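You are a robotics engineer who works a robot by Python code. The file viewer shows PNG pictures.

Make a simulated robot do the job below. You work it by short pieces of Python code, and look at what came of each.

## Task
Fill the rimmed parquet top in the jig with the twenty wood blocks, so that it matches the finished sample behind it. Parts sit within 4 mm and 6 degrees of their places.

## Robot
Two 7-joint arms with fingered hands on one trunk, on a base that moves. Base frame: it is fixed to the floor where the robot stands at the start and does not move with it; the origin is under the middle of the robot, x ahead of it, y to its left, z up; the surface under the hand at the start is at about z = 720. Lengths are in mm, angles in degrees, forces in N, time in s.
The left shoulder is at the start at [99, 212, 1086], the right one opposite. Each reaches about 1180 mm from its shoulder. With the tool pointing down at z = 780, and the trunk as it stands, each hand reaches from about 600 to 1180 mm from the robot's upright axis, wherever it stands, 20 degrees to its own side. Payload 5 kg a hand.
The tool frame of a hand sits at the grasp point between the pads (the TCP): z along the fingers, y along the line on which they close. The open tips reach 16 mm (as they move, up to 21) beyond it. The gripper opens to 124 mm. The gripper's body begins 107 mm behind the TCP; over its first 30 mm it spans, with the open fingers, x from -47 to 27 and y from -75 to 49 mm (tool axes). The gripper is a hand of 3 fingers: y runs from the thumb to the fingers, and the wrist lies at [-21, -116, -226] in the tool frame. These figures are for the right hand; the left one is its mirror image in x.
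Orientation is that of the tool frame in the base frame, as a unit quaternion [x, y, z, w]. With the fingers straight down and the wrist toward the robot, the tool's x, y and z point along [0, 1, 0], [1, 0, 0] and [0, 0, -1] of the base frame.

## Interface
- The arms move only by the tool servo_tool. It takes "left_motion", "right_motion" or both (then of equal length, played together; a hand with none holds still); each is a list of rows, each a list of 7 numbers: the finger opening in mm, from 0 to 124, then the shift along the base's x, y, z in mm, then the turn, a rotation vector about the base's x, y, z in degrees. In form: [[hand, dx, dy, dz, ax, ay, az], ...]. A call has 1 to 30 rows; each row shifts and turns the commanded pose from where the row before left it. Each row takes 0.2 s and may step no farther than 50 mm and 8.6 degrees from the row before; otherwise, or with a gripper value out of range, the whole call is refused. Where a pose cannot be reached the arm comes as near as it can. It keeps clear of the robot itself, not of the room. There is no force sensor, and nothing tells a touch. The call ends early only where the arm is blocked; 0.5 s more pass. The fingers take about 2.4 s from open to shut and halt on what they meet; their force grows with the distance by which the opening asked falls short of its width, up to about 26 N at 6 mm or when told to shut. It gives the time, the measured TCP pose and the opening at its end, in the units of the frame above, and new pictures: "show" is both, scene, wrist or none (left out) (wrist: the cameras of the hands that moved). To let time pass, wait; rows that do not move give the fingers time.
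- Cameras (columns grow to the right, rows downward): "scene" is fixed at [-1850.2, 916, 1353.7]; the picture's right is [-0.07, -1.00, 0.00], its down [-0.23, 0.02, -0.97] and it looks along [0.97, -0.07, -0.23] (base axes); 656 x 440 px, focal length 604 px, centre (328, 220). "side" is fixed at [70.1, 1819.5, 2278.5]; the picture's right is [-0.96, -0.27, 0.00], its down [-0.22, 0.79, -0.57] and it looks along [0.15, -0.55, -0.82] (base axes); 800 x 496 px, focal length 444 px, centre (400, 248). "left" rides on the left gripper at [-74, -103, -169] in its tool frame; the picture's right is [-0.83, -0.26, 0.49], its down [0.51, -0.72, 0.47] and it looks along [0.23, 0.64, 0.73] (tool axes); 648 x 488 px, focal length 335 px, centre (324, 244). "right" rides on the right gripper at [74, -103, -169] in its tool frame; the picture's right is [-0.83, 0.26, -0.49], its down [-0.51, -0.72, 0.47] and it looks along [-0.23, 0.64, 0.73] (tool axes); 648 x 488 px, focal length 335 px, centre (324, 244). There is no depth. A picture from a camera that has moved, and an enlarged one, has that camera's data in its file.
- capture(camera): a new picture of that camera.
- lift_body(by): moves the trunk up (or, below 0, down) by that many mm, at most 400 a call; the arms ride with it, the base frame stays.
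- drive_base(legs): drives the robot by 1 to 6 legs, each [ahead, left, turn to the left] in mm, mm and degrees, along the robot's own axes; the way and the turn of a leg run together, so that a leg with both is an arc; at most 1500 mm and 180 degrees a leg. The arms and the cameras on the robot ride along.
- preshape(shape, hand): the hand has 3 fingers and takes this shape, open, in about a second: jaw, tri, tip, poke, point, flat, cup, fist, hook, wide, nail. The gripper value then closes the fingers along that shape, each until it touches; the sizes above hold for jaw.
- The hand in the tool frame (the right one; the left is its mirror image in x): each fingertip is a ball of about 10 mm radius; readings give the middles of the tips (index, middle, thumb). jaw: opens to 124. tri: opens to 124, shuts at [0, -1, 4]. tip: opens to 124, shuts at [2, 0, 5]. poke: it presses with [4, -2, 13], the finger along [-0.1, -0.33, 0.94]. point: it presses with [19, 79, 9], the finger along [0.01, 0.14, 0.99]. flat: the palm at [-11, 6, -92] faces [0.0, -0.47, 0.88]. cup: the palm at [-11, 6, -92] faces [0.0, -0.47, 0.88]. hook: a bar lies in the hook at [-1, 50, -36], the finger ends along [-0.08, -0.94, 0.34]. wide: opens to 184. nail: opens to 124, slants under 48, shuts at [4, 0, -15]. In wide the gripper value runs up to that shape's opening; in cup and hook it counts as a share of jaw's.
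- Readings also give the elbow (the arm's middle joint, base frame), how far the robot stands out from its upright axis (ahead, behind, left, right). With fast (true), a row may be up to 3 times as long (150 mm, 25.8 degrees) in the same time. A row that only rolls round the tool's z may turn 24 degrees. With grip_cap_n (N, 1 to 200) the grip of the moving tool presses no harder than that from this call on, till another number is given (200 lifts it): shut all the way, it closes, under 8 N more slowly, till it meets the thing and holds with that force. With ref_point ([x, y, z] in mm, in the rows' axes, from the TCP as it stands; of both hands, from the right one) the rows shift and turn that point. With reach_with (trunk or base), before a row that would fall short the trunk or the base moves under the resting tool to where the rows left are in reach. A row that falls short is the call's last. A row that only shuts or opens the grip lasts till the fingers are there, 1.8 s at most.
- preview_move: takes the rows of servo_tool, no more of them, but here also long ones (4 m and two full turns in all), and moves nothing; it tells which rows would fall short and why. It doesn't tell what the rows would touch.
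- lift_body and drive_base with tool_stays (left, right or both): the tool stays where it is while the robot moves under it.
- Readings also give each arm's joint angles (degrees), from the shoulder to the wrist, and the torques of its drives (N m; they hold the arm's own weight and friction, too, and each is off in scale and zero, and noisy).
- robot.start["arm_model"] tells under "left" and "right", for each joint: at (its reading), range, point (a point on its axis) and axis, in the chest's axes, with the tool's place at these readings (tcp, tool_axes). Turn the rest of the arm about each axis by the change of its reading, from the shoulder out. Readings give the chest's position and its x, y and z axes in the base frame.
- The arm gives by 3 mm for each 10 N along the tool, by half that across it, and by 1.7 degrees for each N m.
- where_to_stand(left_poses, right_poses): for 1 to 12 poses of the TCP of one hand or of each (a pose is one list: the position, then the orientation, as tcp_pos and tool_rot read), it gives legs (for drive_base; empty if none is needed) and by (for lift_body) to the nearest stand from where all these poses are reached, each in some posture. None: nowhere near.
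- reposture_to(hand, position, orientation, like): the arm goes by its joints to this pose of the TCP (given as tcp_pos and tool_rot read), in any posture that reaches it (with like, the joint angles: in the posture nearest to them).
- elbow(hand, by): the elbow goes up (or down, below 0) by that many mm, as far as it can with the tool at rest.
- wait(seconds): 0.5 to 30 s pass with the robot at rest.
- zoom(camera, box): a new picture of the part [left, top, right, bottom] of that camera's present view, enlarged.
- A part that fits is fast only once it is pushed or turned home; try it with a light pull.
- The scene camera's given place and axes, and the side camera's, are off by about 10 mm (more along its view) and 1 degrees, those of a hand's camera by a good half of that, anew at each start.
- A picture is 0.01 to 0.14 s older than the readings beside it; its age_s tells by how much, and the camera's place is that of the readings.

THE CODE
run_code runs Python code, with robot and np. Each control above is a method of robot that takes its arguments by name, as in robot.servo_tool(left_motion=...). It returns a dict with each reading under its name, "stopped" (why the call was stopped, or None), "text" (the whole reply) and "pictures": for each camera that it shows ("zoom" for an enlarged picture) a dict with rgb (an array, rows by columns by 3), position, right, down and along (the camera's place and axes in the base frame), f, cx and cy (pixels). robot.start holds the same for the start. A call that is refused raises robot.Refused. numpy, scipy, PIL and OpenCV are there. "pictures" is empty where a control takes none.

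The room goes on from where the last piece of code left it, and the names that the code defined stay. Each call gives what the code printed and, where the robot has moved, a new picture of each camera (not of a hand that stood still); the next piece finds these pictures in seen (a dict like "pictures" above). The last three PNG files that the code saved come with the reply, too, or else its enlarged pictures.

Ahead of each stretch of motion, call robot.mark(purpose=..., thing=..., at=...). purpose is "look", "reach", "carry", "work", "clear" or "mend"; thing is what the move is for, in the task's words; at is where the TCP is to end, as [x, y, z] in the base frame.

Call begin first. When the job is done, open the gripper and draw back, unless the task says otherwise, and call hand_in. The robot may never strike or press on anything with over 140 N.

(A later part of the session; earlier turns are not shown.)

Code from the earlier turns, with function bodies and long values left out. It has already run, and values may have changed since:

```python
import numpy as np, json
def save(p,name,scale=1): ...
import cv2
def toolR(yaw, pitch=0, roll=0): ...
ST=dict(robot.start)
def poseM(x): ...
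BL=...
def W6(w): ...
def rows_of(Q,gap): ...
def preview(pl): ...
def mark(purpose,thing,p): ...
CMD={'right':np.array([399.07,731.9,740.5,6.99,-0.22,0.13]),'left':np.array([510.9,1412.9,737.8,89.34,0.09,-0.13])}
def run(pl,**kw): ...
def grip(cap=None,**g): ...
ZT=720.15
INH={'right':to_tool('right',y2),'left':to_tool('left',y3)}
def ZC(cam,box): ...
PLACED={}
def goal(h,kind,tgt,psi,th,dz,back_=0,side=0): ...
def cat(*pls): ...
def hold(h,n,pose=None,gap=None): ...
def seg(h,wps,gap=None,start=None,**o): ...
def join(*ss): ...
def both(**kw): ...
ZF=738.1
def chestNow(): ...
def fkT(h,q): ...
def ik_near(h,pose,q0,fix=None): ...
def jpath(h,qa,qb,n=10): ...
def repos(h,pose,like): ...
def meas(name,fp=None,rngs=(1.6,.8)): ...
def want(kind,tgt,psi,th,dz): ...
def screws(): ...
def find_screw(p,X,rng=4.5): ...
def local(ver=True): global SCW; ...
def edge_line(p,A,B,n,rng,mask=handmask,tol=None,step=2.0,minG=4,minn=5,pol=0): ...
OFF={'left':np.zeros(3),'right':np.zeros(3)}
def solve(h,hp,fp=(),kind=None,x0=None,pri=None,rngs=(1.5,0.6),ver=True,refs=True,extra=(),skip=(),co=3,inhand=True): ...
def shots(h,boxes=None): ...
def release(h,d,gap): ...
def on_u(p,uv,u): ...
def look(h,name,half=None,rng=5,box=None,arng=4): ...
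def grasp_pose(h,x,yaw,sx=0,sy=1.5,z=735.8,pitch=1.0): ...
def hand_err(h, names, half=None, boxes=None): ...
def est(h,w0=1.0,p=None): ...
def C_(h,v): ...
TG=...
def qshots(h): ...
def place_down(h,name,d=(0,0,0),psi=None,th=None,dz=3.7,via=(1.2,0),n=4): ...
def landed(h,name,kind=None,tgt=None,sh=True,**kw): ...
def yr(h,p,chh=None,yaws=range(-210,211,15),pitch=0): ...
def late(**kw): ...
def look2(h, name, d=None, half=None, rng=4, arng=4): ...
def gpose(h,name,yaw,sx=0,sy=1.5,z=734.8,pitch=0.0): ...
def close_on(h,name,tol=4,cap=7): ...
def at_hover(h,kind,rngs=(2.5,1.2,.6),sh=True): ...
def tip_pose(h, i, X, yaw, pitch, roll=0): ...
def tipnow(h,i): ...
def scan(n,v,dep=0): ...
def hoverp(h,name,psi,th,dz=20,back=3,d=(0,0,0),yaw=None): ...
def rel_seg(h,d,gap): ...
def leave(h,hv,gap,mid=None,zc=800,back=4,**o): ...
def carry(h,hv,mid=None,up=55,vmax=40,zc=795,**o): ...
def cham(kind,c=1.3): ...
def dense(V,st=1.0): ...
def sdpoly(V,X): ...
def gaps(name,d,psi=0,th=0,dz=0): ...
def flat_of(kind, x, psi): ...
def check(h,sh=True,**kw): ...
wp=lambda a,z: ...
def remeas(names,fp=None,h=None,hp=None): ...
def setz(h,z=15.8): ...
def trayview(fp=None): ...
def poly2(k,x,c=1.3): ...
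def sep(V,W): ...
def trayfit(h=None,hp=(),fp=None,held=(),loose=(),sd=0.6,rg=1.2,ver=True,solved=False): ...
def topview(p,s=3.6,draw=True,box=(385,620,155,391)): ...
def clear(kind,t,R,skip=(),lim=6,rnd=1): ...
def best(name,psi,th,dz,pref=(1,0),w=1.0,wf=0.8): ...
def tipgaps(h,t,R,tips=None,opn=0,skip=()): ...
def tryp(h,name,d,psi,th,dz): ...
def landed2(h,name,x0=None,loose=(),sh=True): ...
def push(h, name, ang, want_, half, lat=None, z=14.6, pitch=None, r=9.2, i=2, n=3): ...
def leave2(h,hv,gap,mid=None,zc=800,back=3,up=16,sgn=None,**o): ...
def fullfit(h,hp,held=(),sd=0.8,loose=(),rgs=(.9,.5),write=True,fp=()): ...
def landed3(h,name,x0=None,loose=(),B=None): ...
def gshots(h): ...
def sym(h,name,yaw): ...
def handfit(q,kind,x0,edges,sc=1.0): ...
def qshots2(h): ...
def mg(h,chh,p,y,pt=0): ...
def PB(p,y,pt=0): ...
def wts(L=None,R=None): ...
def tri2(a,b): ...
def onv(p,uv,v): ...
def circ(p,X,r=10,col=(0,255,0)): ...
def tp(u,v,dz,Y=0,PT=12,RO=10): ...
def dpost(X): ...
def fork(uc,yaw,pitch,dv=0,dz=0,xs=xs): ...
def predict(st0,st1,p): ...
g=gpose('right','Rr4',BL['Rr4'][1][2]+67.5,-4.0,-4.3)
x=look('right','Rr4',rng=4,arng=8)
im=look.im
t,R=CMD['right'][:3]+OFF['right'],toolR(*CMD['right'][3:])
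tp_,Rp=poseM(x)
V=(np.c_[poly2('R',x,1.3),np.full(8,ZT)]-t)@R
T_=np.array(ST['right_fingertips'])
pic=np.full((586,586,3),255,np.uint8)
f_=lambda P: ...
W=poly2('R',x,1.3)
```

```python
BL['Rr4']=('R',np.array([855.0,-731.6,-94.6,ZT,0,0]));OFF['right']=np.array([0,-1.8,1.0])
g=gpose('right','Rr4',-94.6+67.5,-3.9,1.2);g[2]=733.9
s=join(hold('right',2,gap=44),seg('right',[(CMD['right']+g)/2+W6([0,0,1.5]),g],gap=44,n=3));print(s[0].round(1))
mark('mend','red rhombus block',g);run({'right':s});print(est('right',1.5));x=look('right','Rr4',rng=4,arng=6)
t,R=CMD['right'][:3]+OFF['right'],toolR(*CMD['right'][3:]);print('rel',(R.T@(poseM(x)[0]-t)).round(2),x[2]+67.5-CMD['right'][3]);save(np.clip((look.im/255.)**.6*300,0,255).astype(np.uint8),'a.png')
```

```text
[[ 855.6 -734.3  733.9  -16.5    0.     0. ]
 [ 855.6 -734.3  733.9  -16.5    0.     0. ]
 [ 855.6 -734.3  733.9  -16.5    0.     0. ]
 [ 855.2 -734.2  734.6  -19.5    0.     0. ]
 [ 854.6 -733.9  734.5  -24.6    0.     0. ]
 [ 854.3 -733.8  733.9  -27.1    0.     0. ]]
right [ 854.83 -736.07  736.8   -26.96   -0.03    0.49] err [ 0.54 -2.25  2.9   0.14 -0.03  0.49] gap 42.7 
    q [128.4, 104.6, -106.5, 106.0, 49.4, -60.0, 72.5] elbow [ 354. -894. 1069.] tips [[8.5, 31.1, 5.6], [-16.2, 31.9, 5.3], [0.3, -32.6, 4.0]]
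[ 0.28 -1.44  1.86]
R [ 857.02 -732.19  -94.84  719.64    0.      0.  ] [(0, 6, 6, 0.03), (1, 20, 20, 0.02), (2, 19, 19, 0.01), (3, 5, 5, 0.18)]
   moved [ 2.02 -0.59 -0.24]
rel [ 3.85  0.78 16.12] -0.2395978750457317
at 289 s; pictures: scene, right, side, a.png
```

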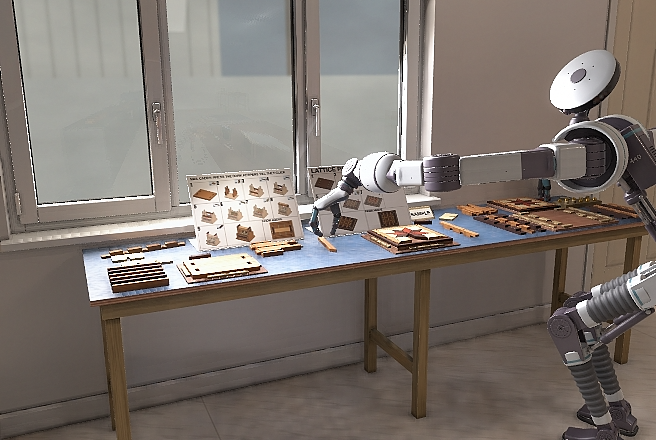

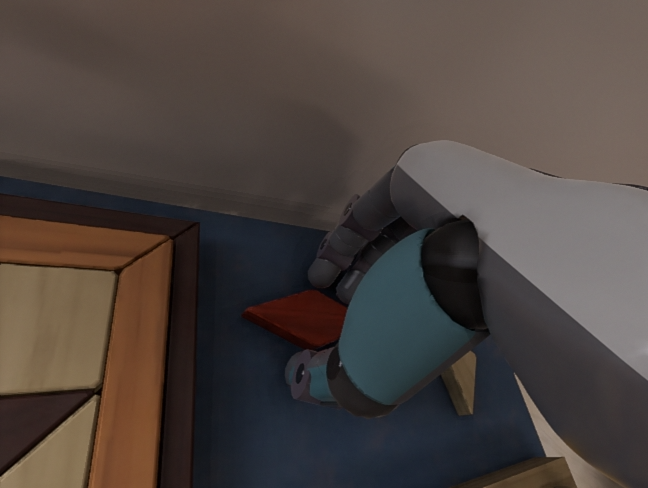

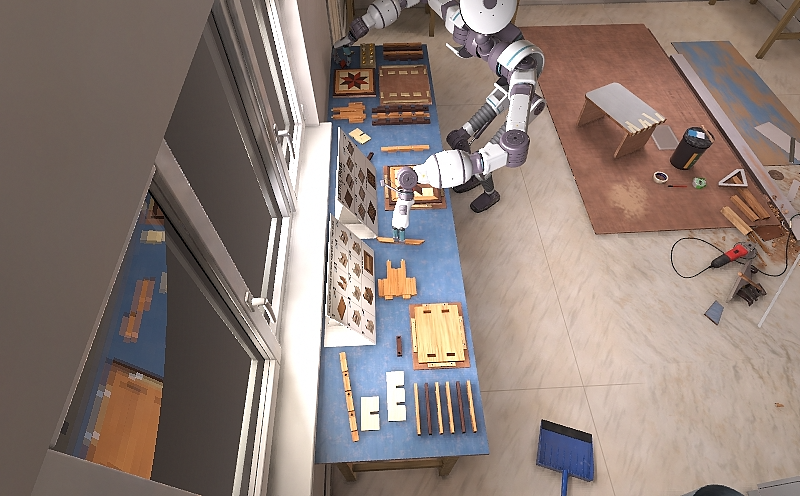

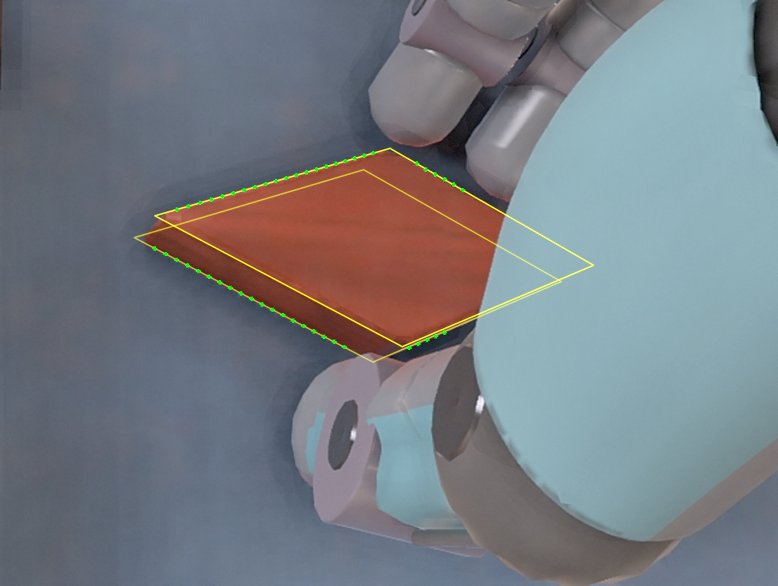

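```python
close_on('right','Rr4');print(BL['Rr4'][1][2]+67.5-CMD['right'][3]);save(np.clip((look.im/255.)**.6*300,0,255).astype(np.uint8),'a.png')
```

```text
R [ 857.01 -732.17  -94.83  719.64    0.      0.  ] [(0, 6, 6, 0.04), (1, 20, 20, 0.01), (2, 19, 19, 0.0), (3, 5, 5, 0.2)]
   moved [-0.01  0.02  0.01]
right [ 854.71 -735.81  737.1   -27.04   -0.02    0.32] err [ 0.41 -1.99  3.2   0.06 -0.02  0.32] gap 29.7 
    q [128.4, 104.6, -106.5, 106.0, 49.4, -60.0, 72.4] elbow [ 357. -892. 1067.] tips [[7.1, 24.4, 4.9], [-16.1, 23.4, 5.6], [0.3, -29.4, 4.1]]
R [ 855.49 -731.51  -94.94  719.64    0.      0.  ] [(0, 1, 1, -0.02), (1, 19, 19, 0.0), (2, 16, 16, -0.0)]
   moved [-1.52  0.66 -0.11]
   in hand [ 3.76 -0.89 16.12]
-0.33603104231373493
at 290 s; pictures: scene, right, side, a.png
```

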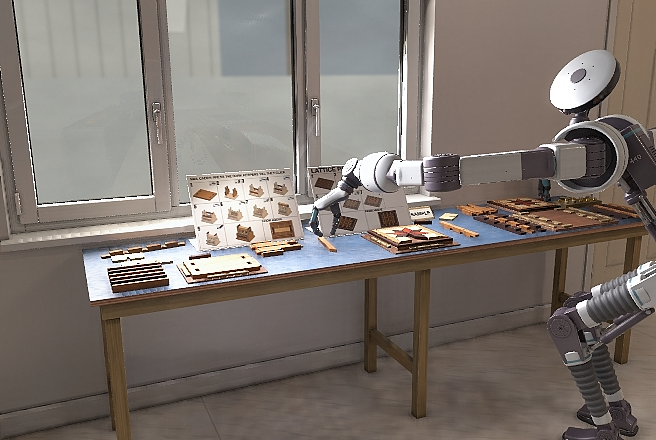

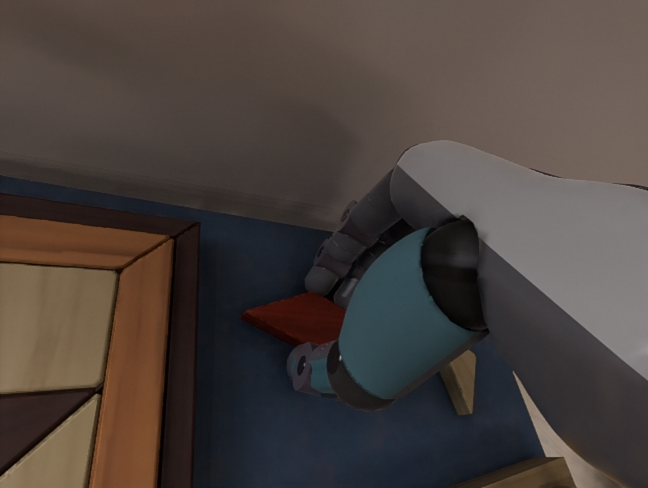

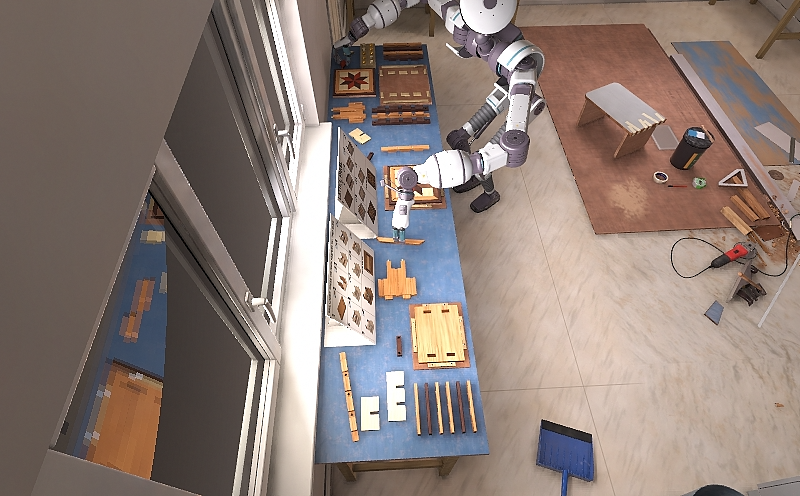

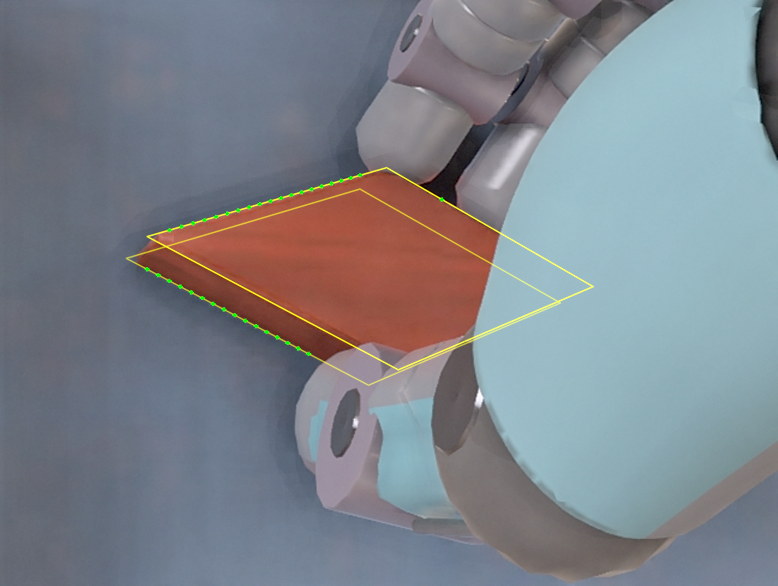

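```python
PLACED['Q135']=('Q',np.r_[TG['Q135'][1]+[.6,.9,-.3],ZF,0,0])
sym('right','R3',45);INH['right']=(np.array([3.9,-1.3,15.5]),INH['right'][1])
for dd in ([-9,.7,.8],[-9,.7,0]): tryp('right','R3',dd,45,11,5)
d=np.array([-9,.7,.5]);OFF['right']=np.array([0,-1.5,0.])
hv=hoverp('right','R3',45,11,19,1,d,yaw=45)
s=carry('right',hv,mid=[[800,-480,803,-14,1,0],[735,-170,806,6,3,0],[600,110,803,30,7,0]],vmax=40,up=58);pl={'right':s};preview(pl);print(s[0].round(0)[::2],len(s[1]))
r=robot.preview_move(right_motion=rows_of(s[0][::2] if len(s[0])%2 else np.vstack([s[0][::2],s[0][-1:]]),0));print(r['text'][:400])
```

```text
yaw miss 0.4
[-9, 0.7, 0.8] 11 5 tilt {'R4': 0.3, 'Q135': 1.3} flat {'R4': 1.0, 'Q135': 0.8} 
      tips {'index': (1.4, 'Q135'), 'middle': (1.3, 'R2'), 'thumb': (1.2, 'floor')} 
      open {'index': (2.3, 'R2'), 'middle': (2.2, 'R2'), 'thumb': (0.3, 'floor')}
[-9, 0.7, 0] 11 5 tilt {'R4': 0.2, 'Q135': 1.2} flat {'R4': 0.9, 'Q135': 0.9} 
      tips {'index': (1.3, 'Q135'), 'middle': (1.1, 'R2'), 'thumb': (1.1, 'floor')} 
      open {'index': (2.2, 'R2'), 'middle': (2.1, 'R2'), 'thumb': (0.2, 'floor')}
33 rows: every row is in reach
right fingertips at the last pose, as now bent (base frame): [[402.0, 405.0, 793.0], [423.0, 393.0, 793.0], [384.0, 355.0, 785.0]]
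[[ 854. -734.  734.  -27.    0.    0.]
 [ 854. -734.  746.  -27.    0.    0.]
 [ 849. -709.  776.  -26.    0.    0.]
 [ 833. -635.  795.  -22.    0.    0.]
 [ 817. -558.  799.  -18.    1.    0.]
 [ 800. -481.  802.  -14.    1.    0.]
 [ 784. -404.  803.   -9.    2.    0.]
 [ 768. -327.  804.   -4.    2.    0.]
 [ 750. -251.  805.    1.    3.    0.]
 [ 727. -176.  805.    6.    3.    0.]
 [ 700. -102.  805.   12.    4.    0.]
 [ 668.  -30.  805.   18.    5.    0.]
 [ 632.   40.  804.   24.    6.   -0.]
 [ 593.  108.  802.   30.    7.   -0.]
 [ 548.  172.  799.   36.    9.   -0.]
 [ 498.  233.  793.   42.   10.   -0.]
 [ 459.  280.  779.   46.   11.   -0.]] 33
every row is in reach
right fingertips at the last pose, as now bent (base frame): [[338.0, 442.0, 776.0], [360.0, 432.0, 776.0], [323.0, 392.0, 767.0]]
at 290 s; pictures: scene, side
```

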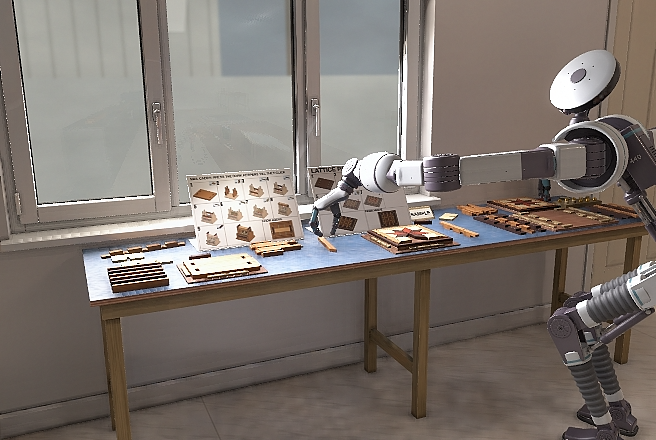

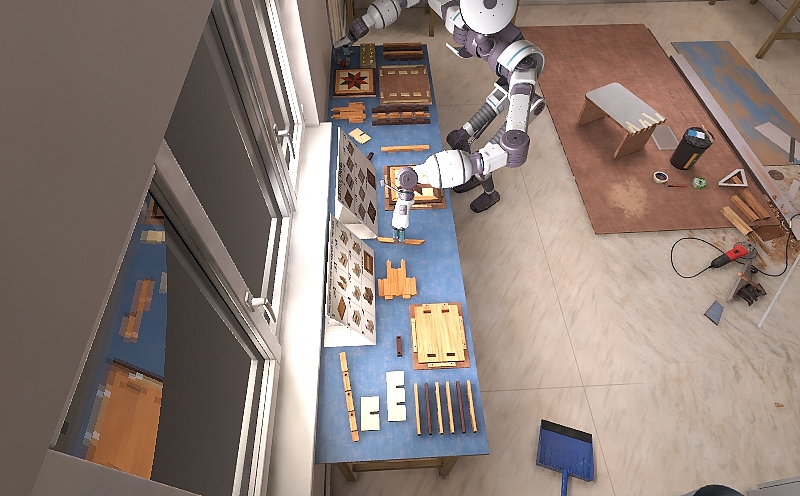

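```python
s=carry('right',hv,mid=[[800,-480,803,-14,1,0],[735,-170,806,6,3,0],[600,110,803,30,7,0]],vmax=45,up=58);print(len(s[1]))
mark('carry','red rhombus block',hv);run({'right':s});x=at_hover('right','R')
```

```text
30
right [452.46 287.22 777.6   45.76  11.13  -0.32] err [ 0.67 -0.79  2.31 -0.17  0.13 -0.14] gap 28.7 
    q [124.7, 2.3, -101.4, 103.0, 36.7, -79.1, 94.4] elbow [ 613. -194. 1065.] tips [[7.7, 23.1, 5.3], [-15.9, 23.0, 5.4], [0.3, -27.5, 4.5]]
piece [449.87 289.2  157.72 760.98 -10.7    4.26] sd [0.21 0.12 0.19 0.14 0.8  0.3 ]
   1.ot 2.it left strip.0:-0.3/-0.6 Q135.0:-0.4/-0.4 0.ot2 3.ot Q315.0:-0.3/-0.3 back strip.0:-0.3/-0.3 right strip.0:0.5/0.5 right strip.1:-0.3/-0.4 Q225.0:-0.4/-0.2 R4.0 Q135.0:-0.2/-0.3 2.it right.0 right.3 right.0 right.3 side.3:0.2/-0.3 scene.0:0.4/0.4 scene.1 scene.2:-0.3/-0.5 scene.3:-0.2/0.2 screw:0.1 screw:0.2
   tcp-cmd [ 0.47 -0.94  1.25 -0.23 -0.14 -0.17]
   in hand [ 3.3  -0.67 15.44]
at 296 s; pictures: scene, right, side, a.png
```

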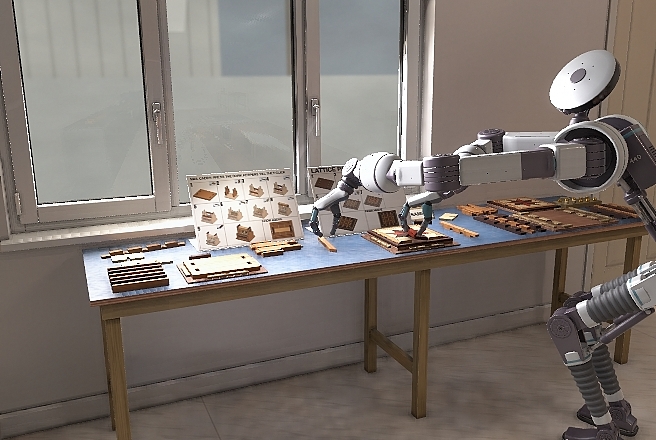

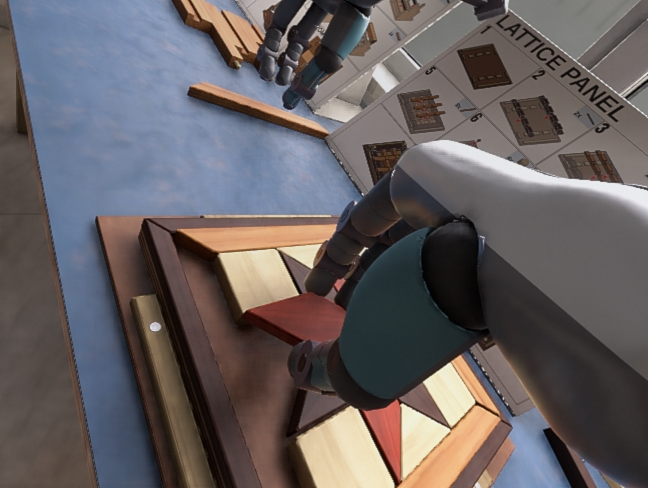

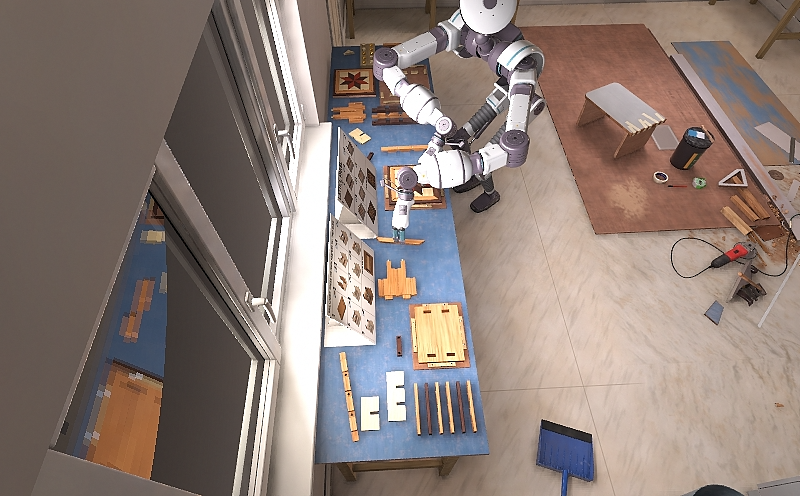

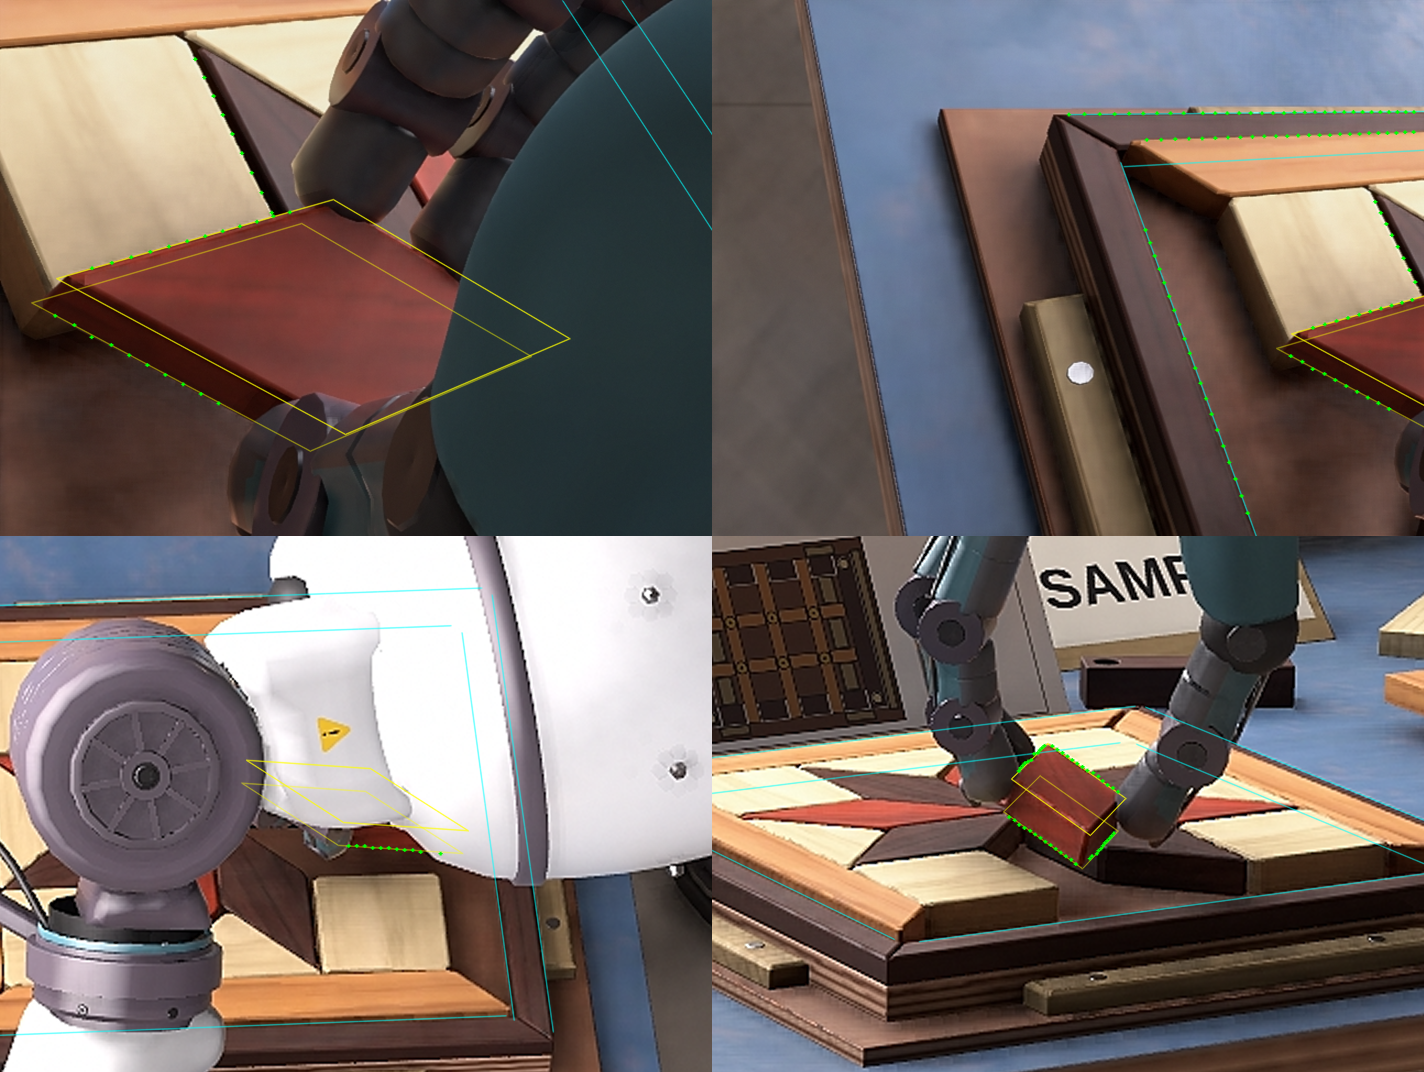

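```python
d=np.array([-9,1.1,.5]);tryp('right','R3',d,45,11,5)
g=goal('right','R',TG['R3'][1]+d,45,11,12.3);place_down.last=('R',TG['R3'][1]+d,45,11,12.3);s=seg('right',[g],n=3);print(s[0].round(1))
assert np.abs(g-CMD['right'])[3:].max()<4
mark('carry','red rhombus block',g-W6([0,0,7]));run({'right':s});x,e=check('right');print(INH['right'][0])
P0=dict(PLACED);fullfit('right',gshots('right')+[ZC('right',[190,230,340,343]),ZC('right',[260,370,420,488])],held=[('R',x)],sd=.5,write=False)
```

```text
[-9.   1.1  0.5] 11 5 tilt {'R4': 0.7, 'Q135': 0.9} flat {'R4': 1.4, 'Q135': 0.4} 
      tips {'index': (0.5, 'Q135'), 'middle': (0.8, 'R2'), 'thumb': (1.7, 'floor')} 
      open {'index': (1.4, 'R2'), 'middle': (1.7, 'R2'), 'thumb': (0.8, 'floor')}
[[451.8 288.  775.3  45.9  11.   -0.2]
 [451.6 288.2 773.   46.   10.9  -0.3]
 [451.4 288.6 769.1  46.2  10.6  -0.4]
 [451.2 288.7 767.2  46.3  10.5  -0.4]]
right [453.09 286.9  770.1   46.25  10.68  -0.46] err [ 1.87 -1.84  2.89 -0.07  0.2  -0.02] gap 28.1 
    q [124.7, 2.1, -102.2, 102.6, 36.8, -78.2, 94.4] elbow [ 612. -193. 1058.] tips [[7.7, 23.1, 5.3], [-15.9, 23.0, 5.4], [0.3, -27.5, 4.5]]
piece [448.98 288.79 158.44 752.42  -9.97   4.36] sd [0.17 0.11 0.19 0.13 0.68 0.31]
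   1.ot 2.it left strip.0:-0.3/-0.6 Q135.0:-0.3/-0.3 0.ot2:0.2/0.3 3.ot Q315.0:-0.3/-0.3 back strip.0:-0.3/-0.2 right strip.0:0.4/0.5 right strip.1:-0.4/-0.4 Q225.0:-0.4/-0.3 R4.0:0.2/0.1 Q135.0:-0.2/-0.2 Q135.2 2.it right.0 right.3 right.0 right.3 side.2:1.0/0.3 side.3:-0.2/-0.0 scene.0:0.4/0.2 scene.1:0.1/0.3 scene.2:0.2/-0.2 scene.3:-0.7/0.2 screw:0.1 screw:0.1
   tcp-cmd [ 0.2  -1.79  0.66 -0.07 -0.13 -0.01]
   off [-0.3  -1.09  0.37 -0.47]
   gaps now {}  flat [450.8 290.6 158.4] {'R4': 0.3, 'Q135': 1.5}
[ 3.1  -0.86 15.31]
cam [-0.26  0.39  0.04  0.09  0.08 -0.01] rim [((1, 'ot'), [0.2, 0.0]), ((1, 'ot'), [-0.0, -0.1]), ((2, 'it'), [0.0, -0.0]), ((0, 'ot2'), [0.1, 0.1]), ((3, 'ot'), [0.0, -0.0]), ((2, 'it'), [-0.1, -0.0]), ((2, 'it'), [-0.0, -0.0])] screws [[-0.2, -0.2]]
Q45          off [1.4 0.9 0. ] |1.6| sd [0.5 0.5] moved [0. 0. 0.] 
T0           off [ 1.5  2.4 -0.2] |2.8| sd [0.5 0.5] moved [0. 0. 0.] 
R0           off [1.  1.1 0.3] |1.5| sd [0.5 0.5] moved [0. 0. 0.] 
Q315         off [ 1.7 -0.1 -0.3] |1.7| sd [0.2 0.2] moved [ 0.5  0.5 -0.2] 0:0.2 3:0.1
T90          off [-1.3  1.4  0.1] |1.9| sd [0.5 0.1] moved [-0.   0.6 -0.4] 0:0.0 0:0.0 0:0.0
left strip   off [ 0.5  0.7 -0. ] |0.9| sd [0.2 0.2] moved [ 0.2  0.4 -0.1] 0:0.1 1:0.0 1:0.1 1:0.0
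back strip   off [ 1.  -0.1  0. ] |1.0| sd [0.2 0.5] moved [0.2 0.  0. ] 0:0.3
right strip  off [-0.2 -0.4  0. ] |0.4| sd [0.3 0.2] moved [0.2 0.3 0.1] 0:0.1 1:0.0
R1           off [2.1 1.8 0.9] |2.8| sd [0.5 0.5] moved [0. 0. 0.] 
R7           off [1.4 0.1 1. ] |1.4| sd [0.4 0.4] moved [ 0.1  0.1 -0.1] 
T270         off [ 3.7 -0.7 -0. ] |3.8| sd [0.3 0.2] moved [0.  0.5 0.5] 0:0.1 1:0.0
R6           off [ 2.2 -0.4  0.1] |2.2| sd [0.2 0.3] moved [0.3 0.  0.1] 0:0.1
R5           off [ 2.8 -2.7 -0.2] |3.9| sd [0.2 0.2] moved [0.3 0.2 0.1] 0:0.1 0:0.1
Q225         off [ 0.8 -0.5 -1. ] |0.9| sd [0.1 0.5] moved [ 0.2 -0.   0.5] 0:0.1 2:0.1 0:0.1 2:0.1
R4           off [ 2.6  0.7 -1.5] |2.7| sd [0.2 0.2] moved [ 0.4  0.2 -1. ] 0:0.1 0:0.0 3:0.1 0:0.1 3:0.2
R2           off [ 1.8 -1.1 -0.2] |2.1| sd [0.4 0.4] moved [ 0.2  0.2 -0.2] 3:0.0 3:0.1
Q135         off [ 0.9  0.9 -0.5] |1.3| sd [0.1 0.1] moved [ 0.3  0.  -0.2] 1:0.0 0:0.1 1:0.0 2:0.0 0:0.0 1:0.0 2:0.0
at 297 s; pictures: scene, right, side, a.png
```

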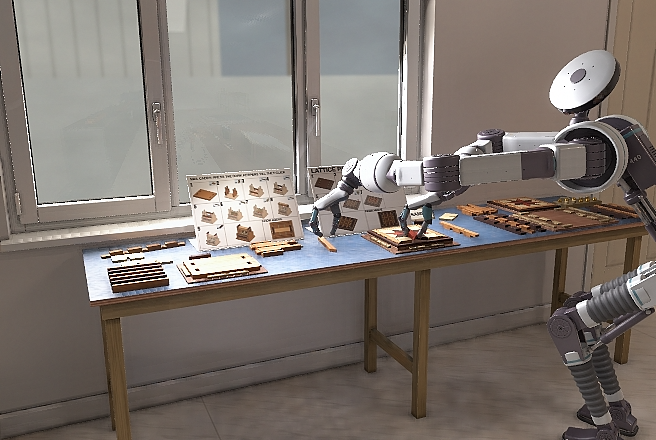

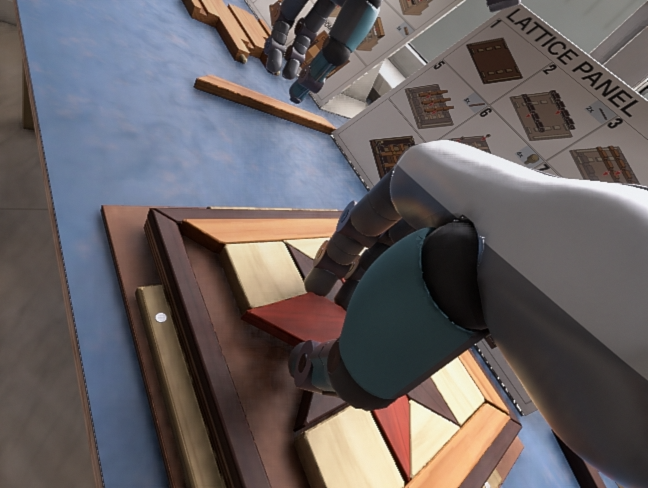

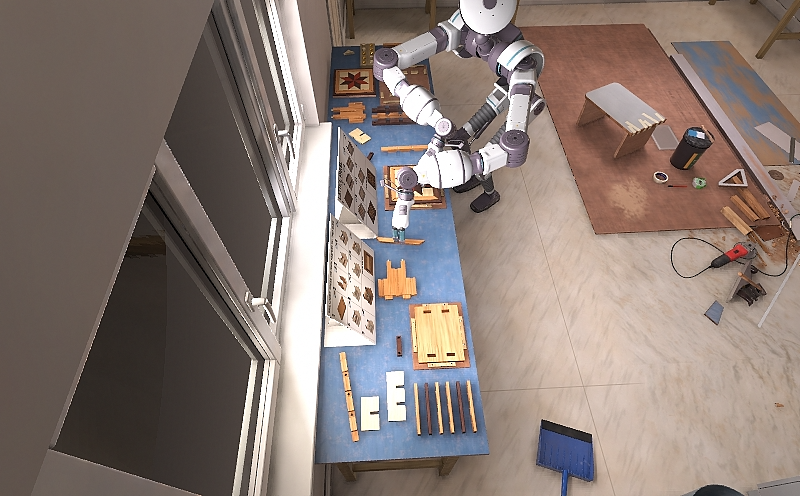

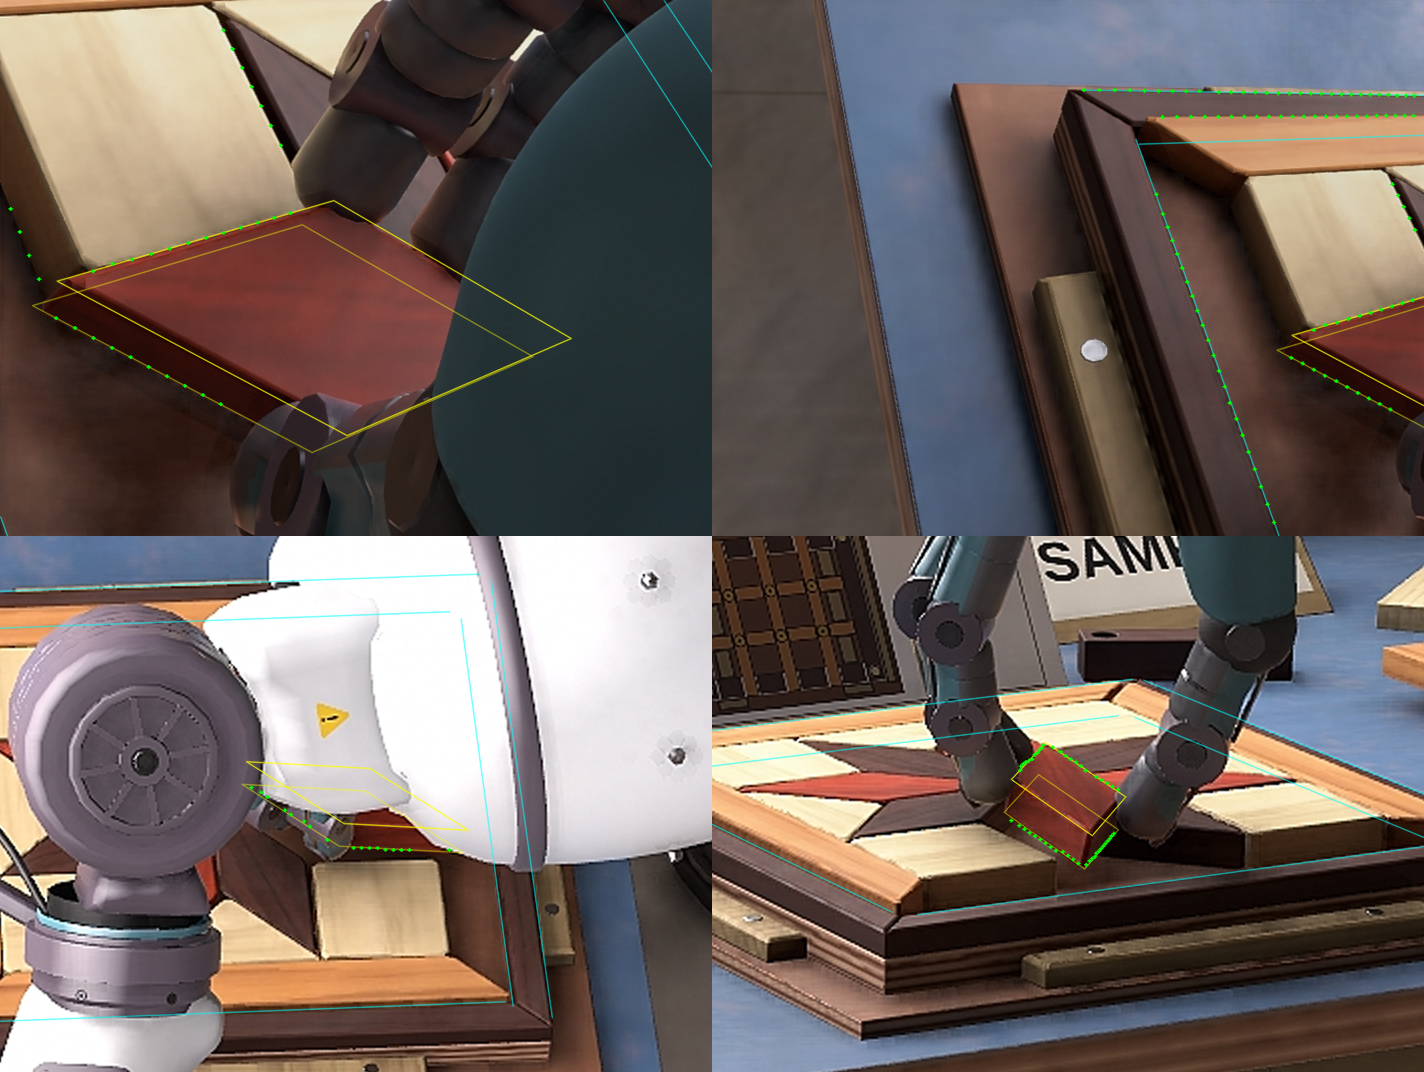

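```python
g=goal('right','R',TG['R3'][1]+d,45,11,5.3);place_down.last=('R',TG['R3'][1]+d,45,11,5.3);m=g.copy();m[2]=CMD['right'][2]-1;s=seg('right',[m,g],n=3);print(s[0].round(1))
mark('carry','red rhombus block',g);run({'right':s});x,e=check('right');print(INH['right'][0],tipgaps('right',*solve.tool))
```

```text
[[451.2 288.7 767.2  46.3  10.5  -0.4]
 [451.4 289.5 765.7  46.1  10.6  -0.4]
 [451.5 289.8 762.3  45.9  10.6  -0.3]
 [451.5 289.8 760.7  45.9  10.6  -0.3]]
right [450.26 289.13 762.    45.88  10.57  -0.46] err [-1.25 -0.68  1.33 -0.06 -0.03 -0.12] gap 28.1 
    q [124.0, 1.8, -102.4, 102.2, 36.2, -78.4, 94.9] elbow [ 609. -190. 1054.] tips [[7.7, 23.1, 5.3], [-15.9, 23.0, 5.4], [0.3, -27.5, 4.5]]
piece [448.11 290.23 158.52 746.1  -10.26   3.87] sd [0.22 0.12 0.2  0.14 0.71 0.29]
   1.ot 2.it left strip.0:-0.4/-0.6 Q135.0:-0.4/-0.4 0.ot2:0.2/0.3 3.ot Q315.0:-0.3/-0.3 back strip.0:-0.3/-0.3 right strip.0:0.4/0.5 right strip.1:-0.4/-0.4 Q225.0:-0.4/-0.3 Q225.2 R4.3:-0.3/-0.5 Q135.0:-0.2/-0.3 Q135.2 2.it right.0:0.0/-0.2 right.3 right.0 right.3 side.3:-0.4/-0.2 scene.0:0.5/0.5 scene.1 scene.2:-0.6/-0.6 scene.3:0.4/0.2 screw:0.1 screw:0.1
   tcp-cmd [-0.68 -1.53  0.89 -0.16 -0.15 -0.06]
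   off [-1.17  0.35  0.45  0.21]
   gaps now {'R4': 1.3, 'Q135': 0.5}  flat [449.8 292.1 158.5] {'R4': 1.8, 'Q135': -0.0}
[ 3.5  -1.01 15.3 ] {'index': (1.0, 'Q135'), 'middle': (1.2, 'R2'), 'thumb': (2.1, 'floor')}
at 298 s; pictures: scene, right, side, a.png
```

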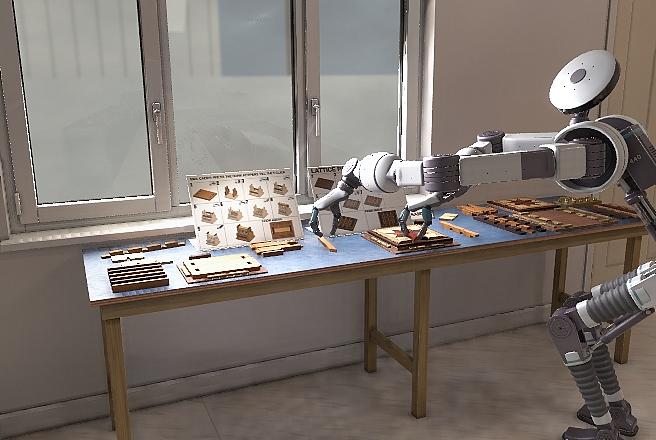

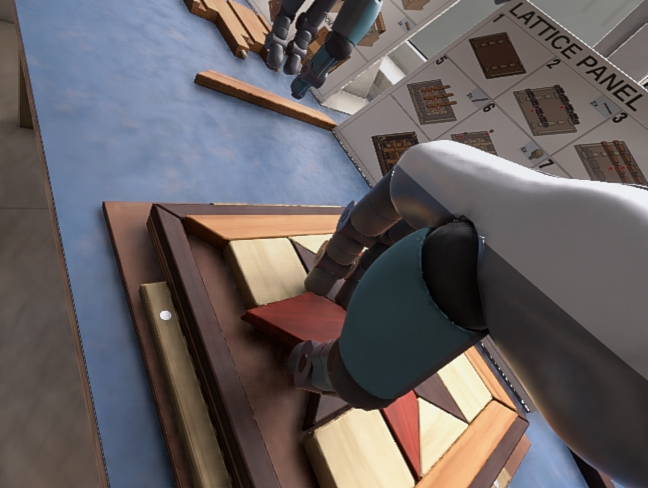

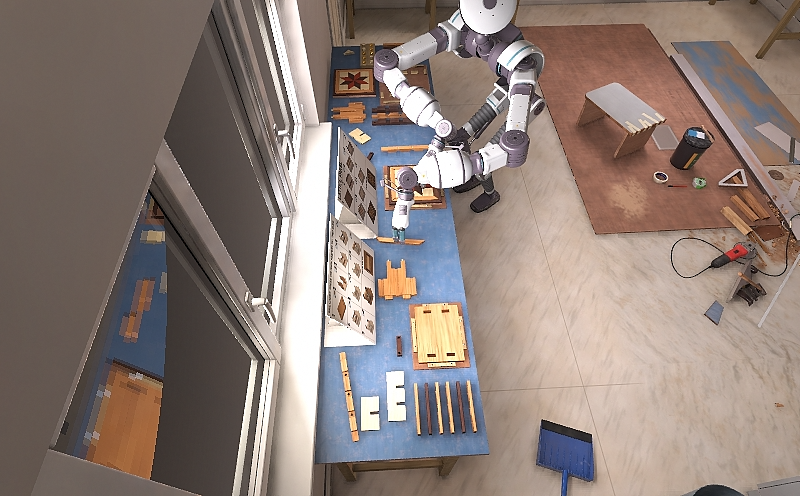

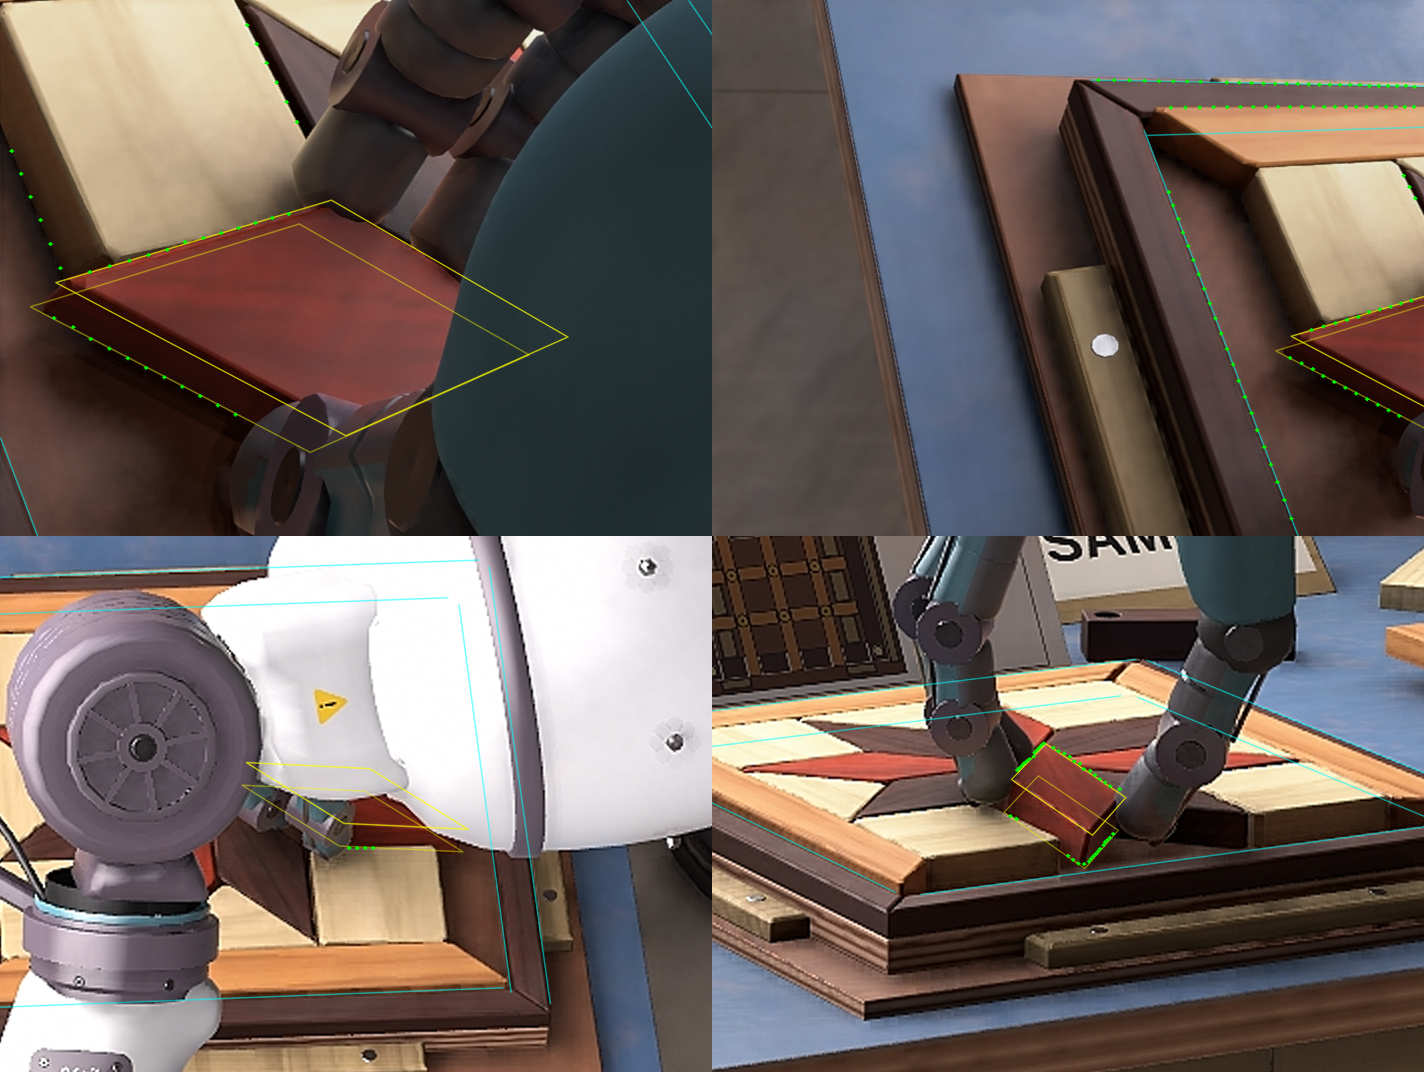

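```python
mark('clear','red rhombus block',CMD['right'])
release('right',[0,-.6,-.4],39)
x=landed3('right','R3',TG['R3'][1]+[-10.5,.8,.8])
```

```text
right [451.58 287.41 761.5   45.88  10.57  -0.46] err [ 0.07 -1.79  1.23 -0.06 -0.03 -0.12] gap 38.8 
    q [124.0, 1.9, -102.5, 102.3, 36.1, -78.4, 94.9] elbow [ 610. -189. 1055.] tips [[8.4, 27.9, 4.6], [-15.5, 27.8, 5.8], [-1.2, -33.4, 3.8]]
piece [450.8  290.97 158.14 737.36   0.35   0.9 ] sd [0.17 0.14 0.24 0.19 0.65 0.35]
   1.ot 2.it left strip.0:-0.4/-0.5 Q135.0:-0.6/-0.6 0.ot2:0.2/0.2 3.ot Q315.0:-0.4/-0.3 back strip.0:-0.4/-0.3 right strip.0:0.4/0.5 right strip.1:-0.4/-0.4 Q225.0:-0.4/-0.3 Q225.2 R4.3:-0.1/-0.2 Q135.0:-0.5/-0.5 Q135.2:0.4/0.4 2.it right.0 right.3 right.2 right.0 right.2 right.3 side.0:0.5/-0.2 scene.0:0.7/0.5 scene.1:-0.3/0.2 scene.2:-0.6/-0.6 screw:0.2 screw:0.1
   tcp-cmd [-0.28 -1.9   0.24 -0.17 -0.17 -0.1 ]
cam [-0.08  0.5  -0.07  0.1   0.04  0.01] rim [((1, 'ot'), [0.1, 0.0]), ((1, 'ot'), [0.0, 0.0]), ((2, 'it'), [0.0, -0.0]), ((0, 'ot2'), [0.1, 0.1]), ((3, 'ot'), [0.0, -0.0]), ((2, 'it'), [-0.1, -0.0])] screws []
Q45          off [1.4 0.9 0. ] |1.6| sd [0.5 0.5] moved [0. 0. 0.] 
T0           off [ 1.5  2.4 -0.2] |2.8| sd [0.5 0.5] moved [0. 0. 0.] 
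R0           off [1.  1.1 0.3] |1.5| sd [0.5 0.5] moved [0. 0. 0.] 
Q315         off [ 1.7 -0.2 -0.2] |1.8| sd [0.3 0.2] moved [ 0.6  0.4 -0.2] 0:0.2 3:0.1
T90          off [-0.8  1.4 -0.2] |1.6| sd [0.4 0.2] moved [ 0.5  0.6 -0.7] 0:0.0 0:0.0
left strip   off [0.5 0.7 0. ] |0.9| sd [0.2 0.2] moved [ 0.2  0.4 -0.1] 0:0.1 1:0.0 1:0.1
back strip   off [ 1.  -0.1  0. ] |1.0| sd [0.3 0.5] moved [0.2 0.  0. ] 0:0.3
right strip  off [-0.2 -0.4  0. ] |0.4| sd [0.3 0.2] moved [0.3 0.3 0.1] 0:0.1 1:0.1
R1           off [2.1 1.8 0.9] |2.8| sd [0.5 0.5] moved [0. 0. 0.] 
R7           off [1.4 0.1 1.1] |1.4| sd [0.4 0.4] moved [ 0.   0.  -0.1] 
T270         off [ 3.8 -0.8 -0. ] |3.8| sd [0.3 0.2] moved [0.1 0.4 0.5] 0:0.1 1:0.0
R6           off [ 2.2 -0.4  0.1] |2.2| sd [0.2 0.3] moved [ 0.3 -0.   0.1] 0:0.1
R5           off [ 2.8 -2.8 -0.1] |3.9| sd [0.3 0.2] moved [0.3 0.2 0.1] 0:0.1
Q225         off [ 0.8 -0.5 -1.1] |0.9| sd [0.1 0.5] moved [ 0.2 -0.   0.5] 0:0.2 2:0.1
R4           off [ 2.2  0.6 -0.7] |2.3| sd [0.2 0.3] moved [ 0.   0.1 -0.2] 0:0.0 0:0.0 3:0.0
R2           off [ 2.2 -0.7 -0.5] |2.3| sd [0.4 0.4] moved [ 0.6  0.6 -0.5] 3:0.3
Q135         off [ 1.3  0.8 -0.2] |1.5| sd [0.1 0.1] moved [ 0.7 -0.1  0.1] 1:0.1 0:0.1 1:0.1 2:0.0
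R3           off [-9.4  0.2  1.2] |9.4| sd [0.2 0.2] moved [-0.  -0.1  0.6] 0:0.1 2:0.1 3:0.1
at 300 s; pictures: scene, right, side, a.png
```

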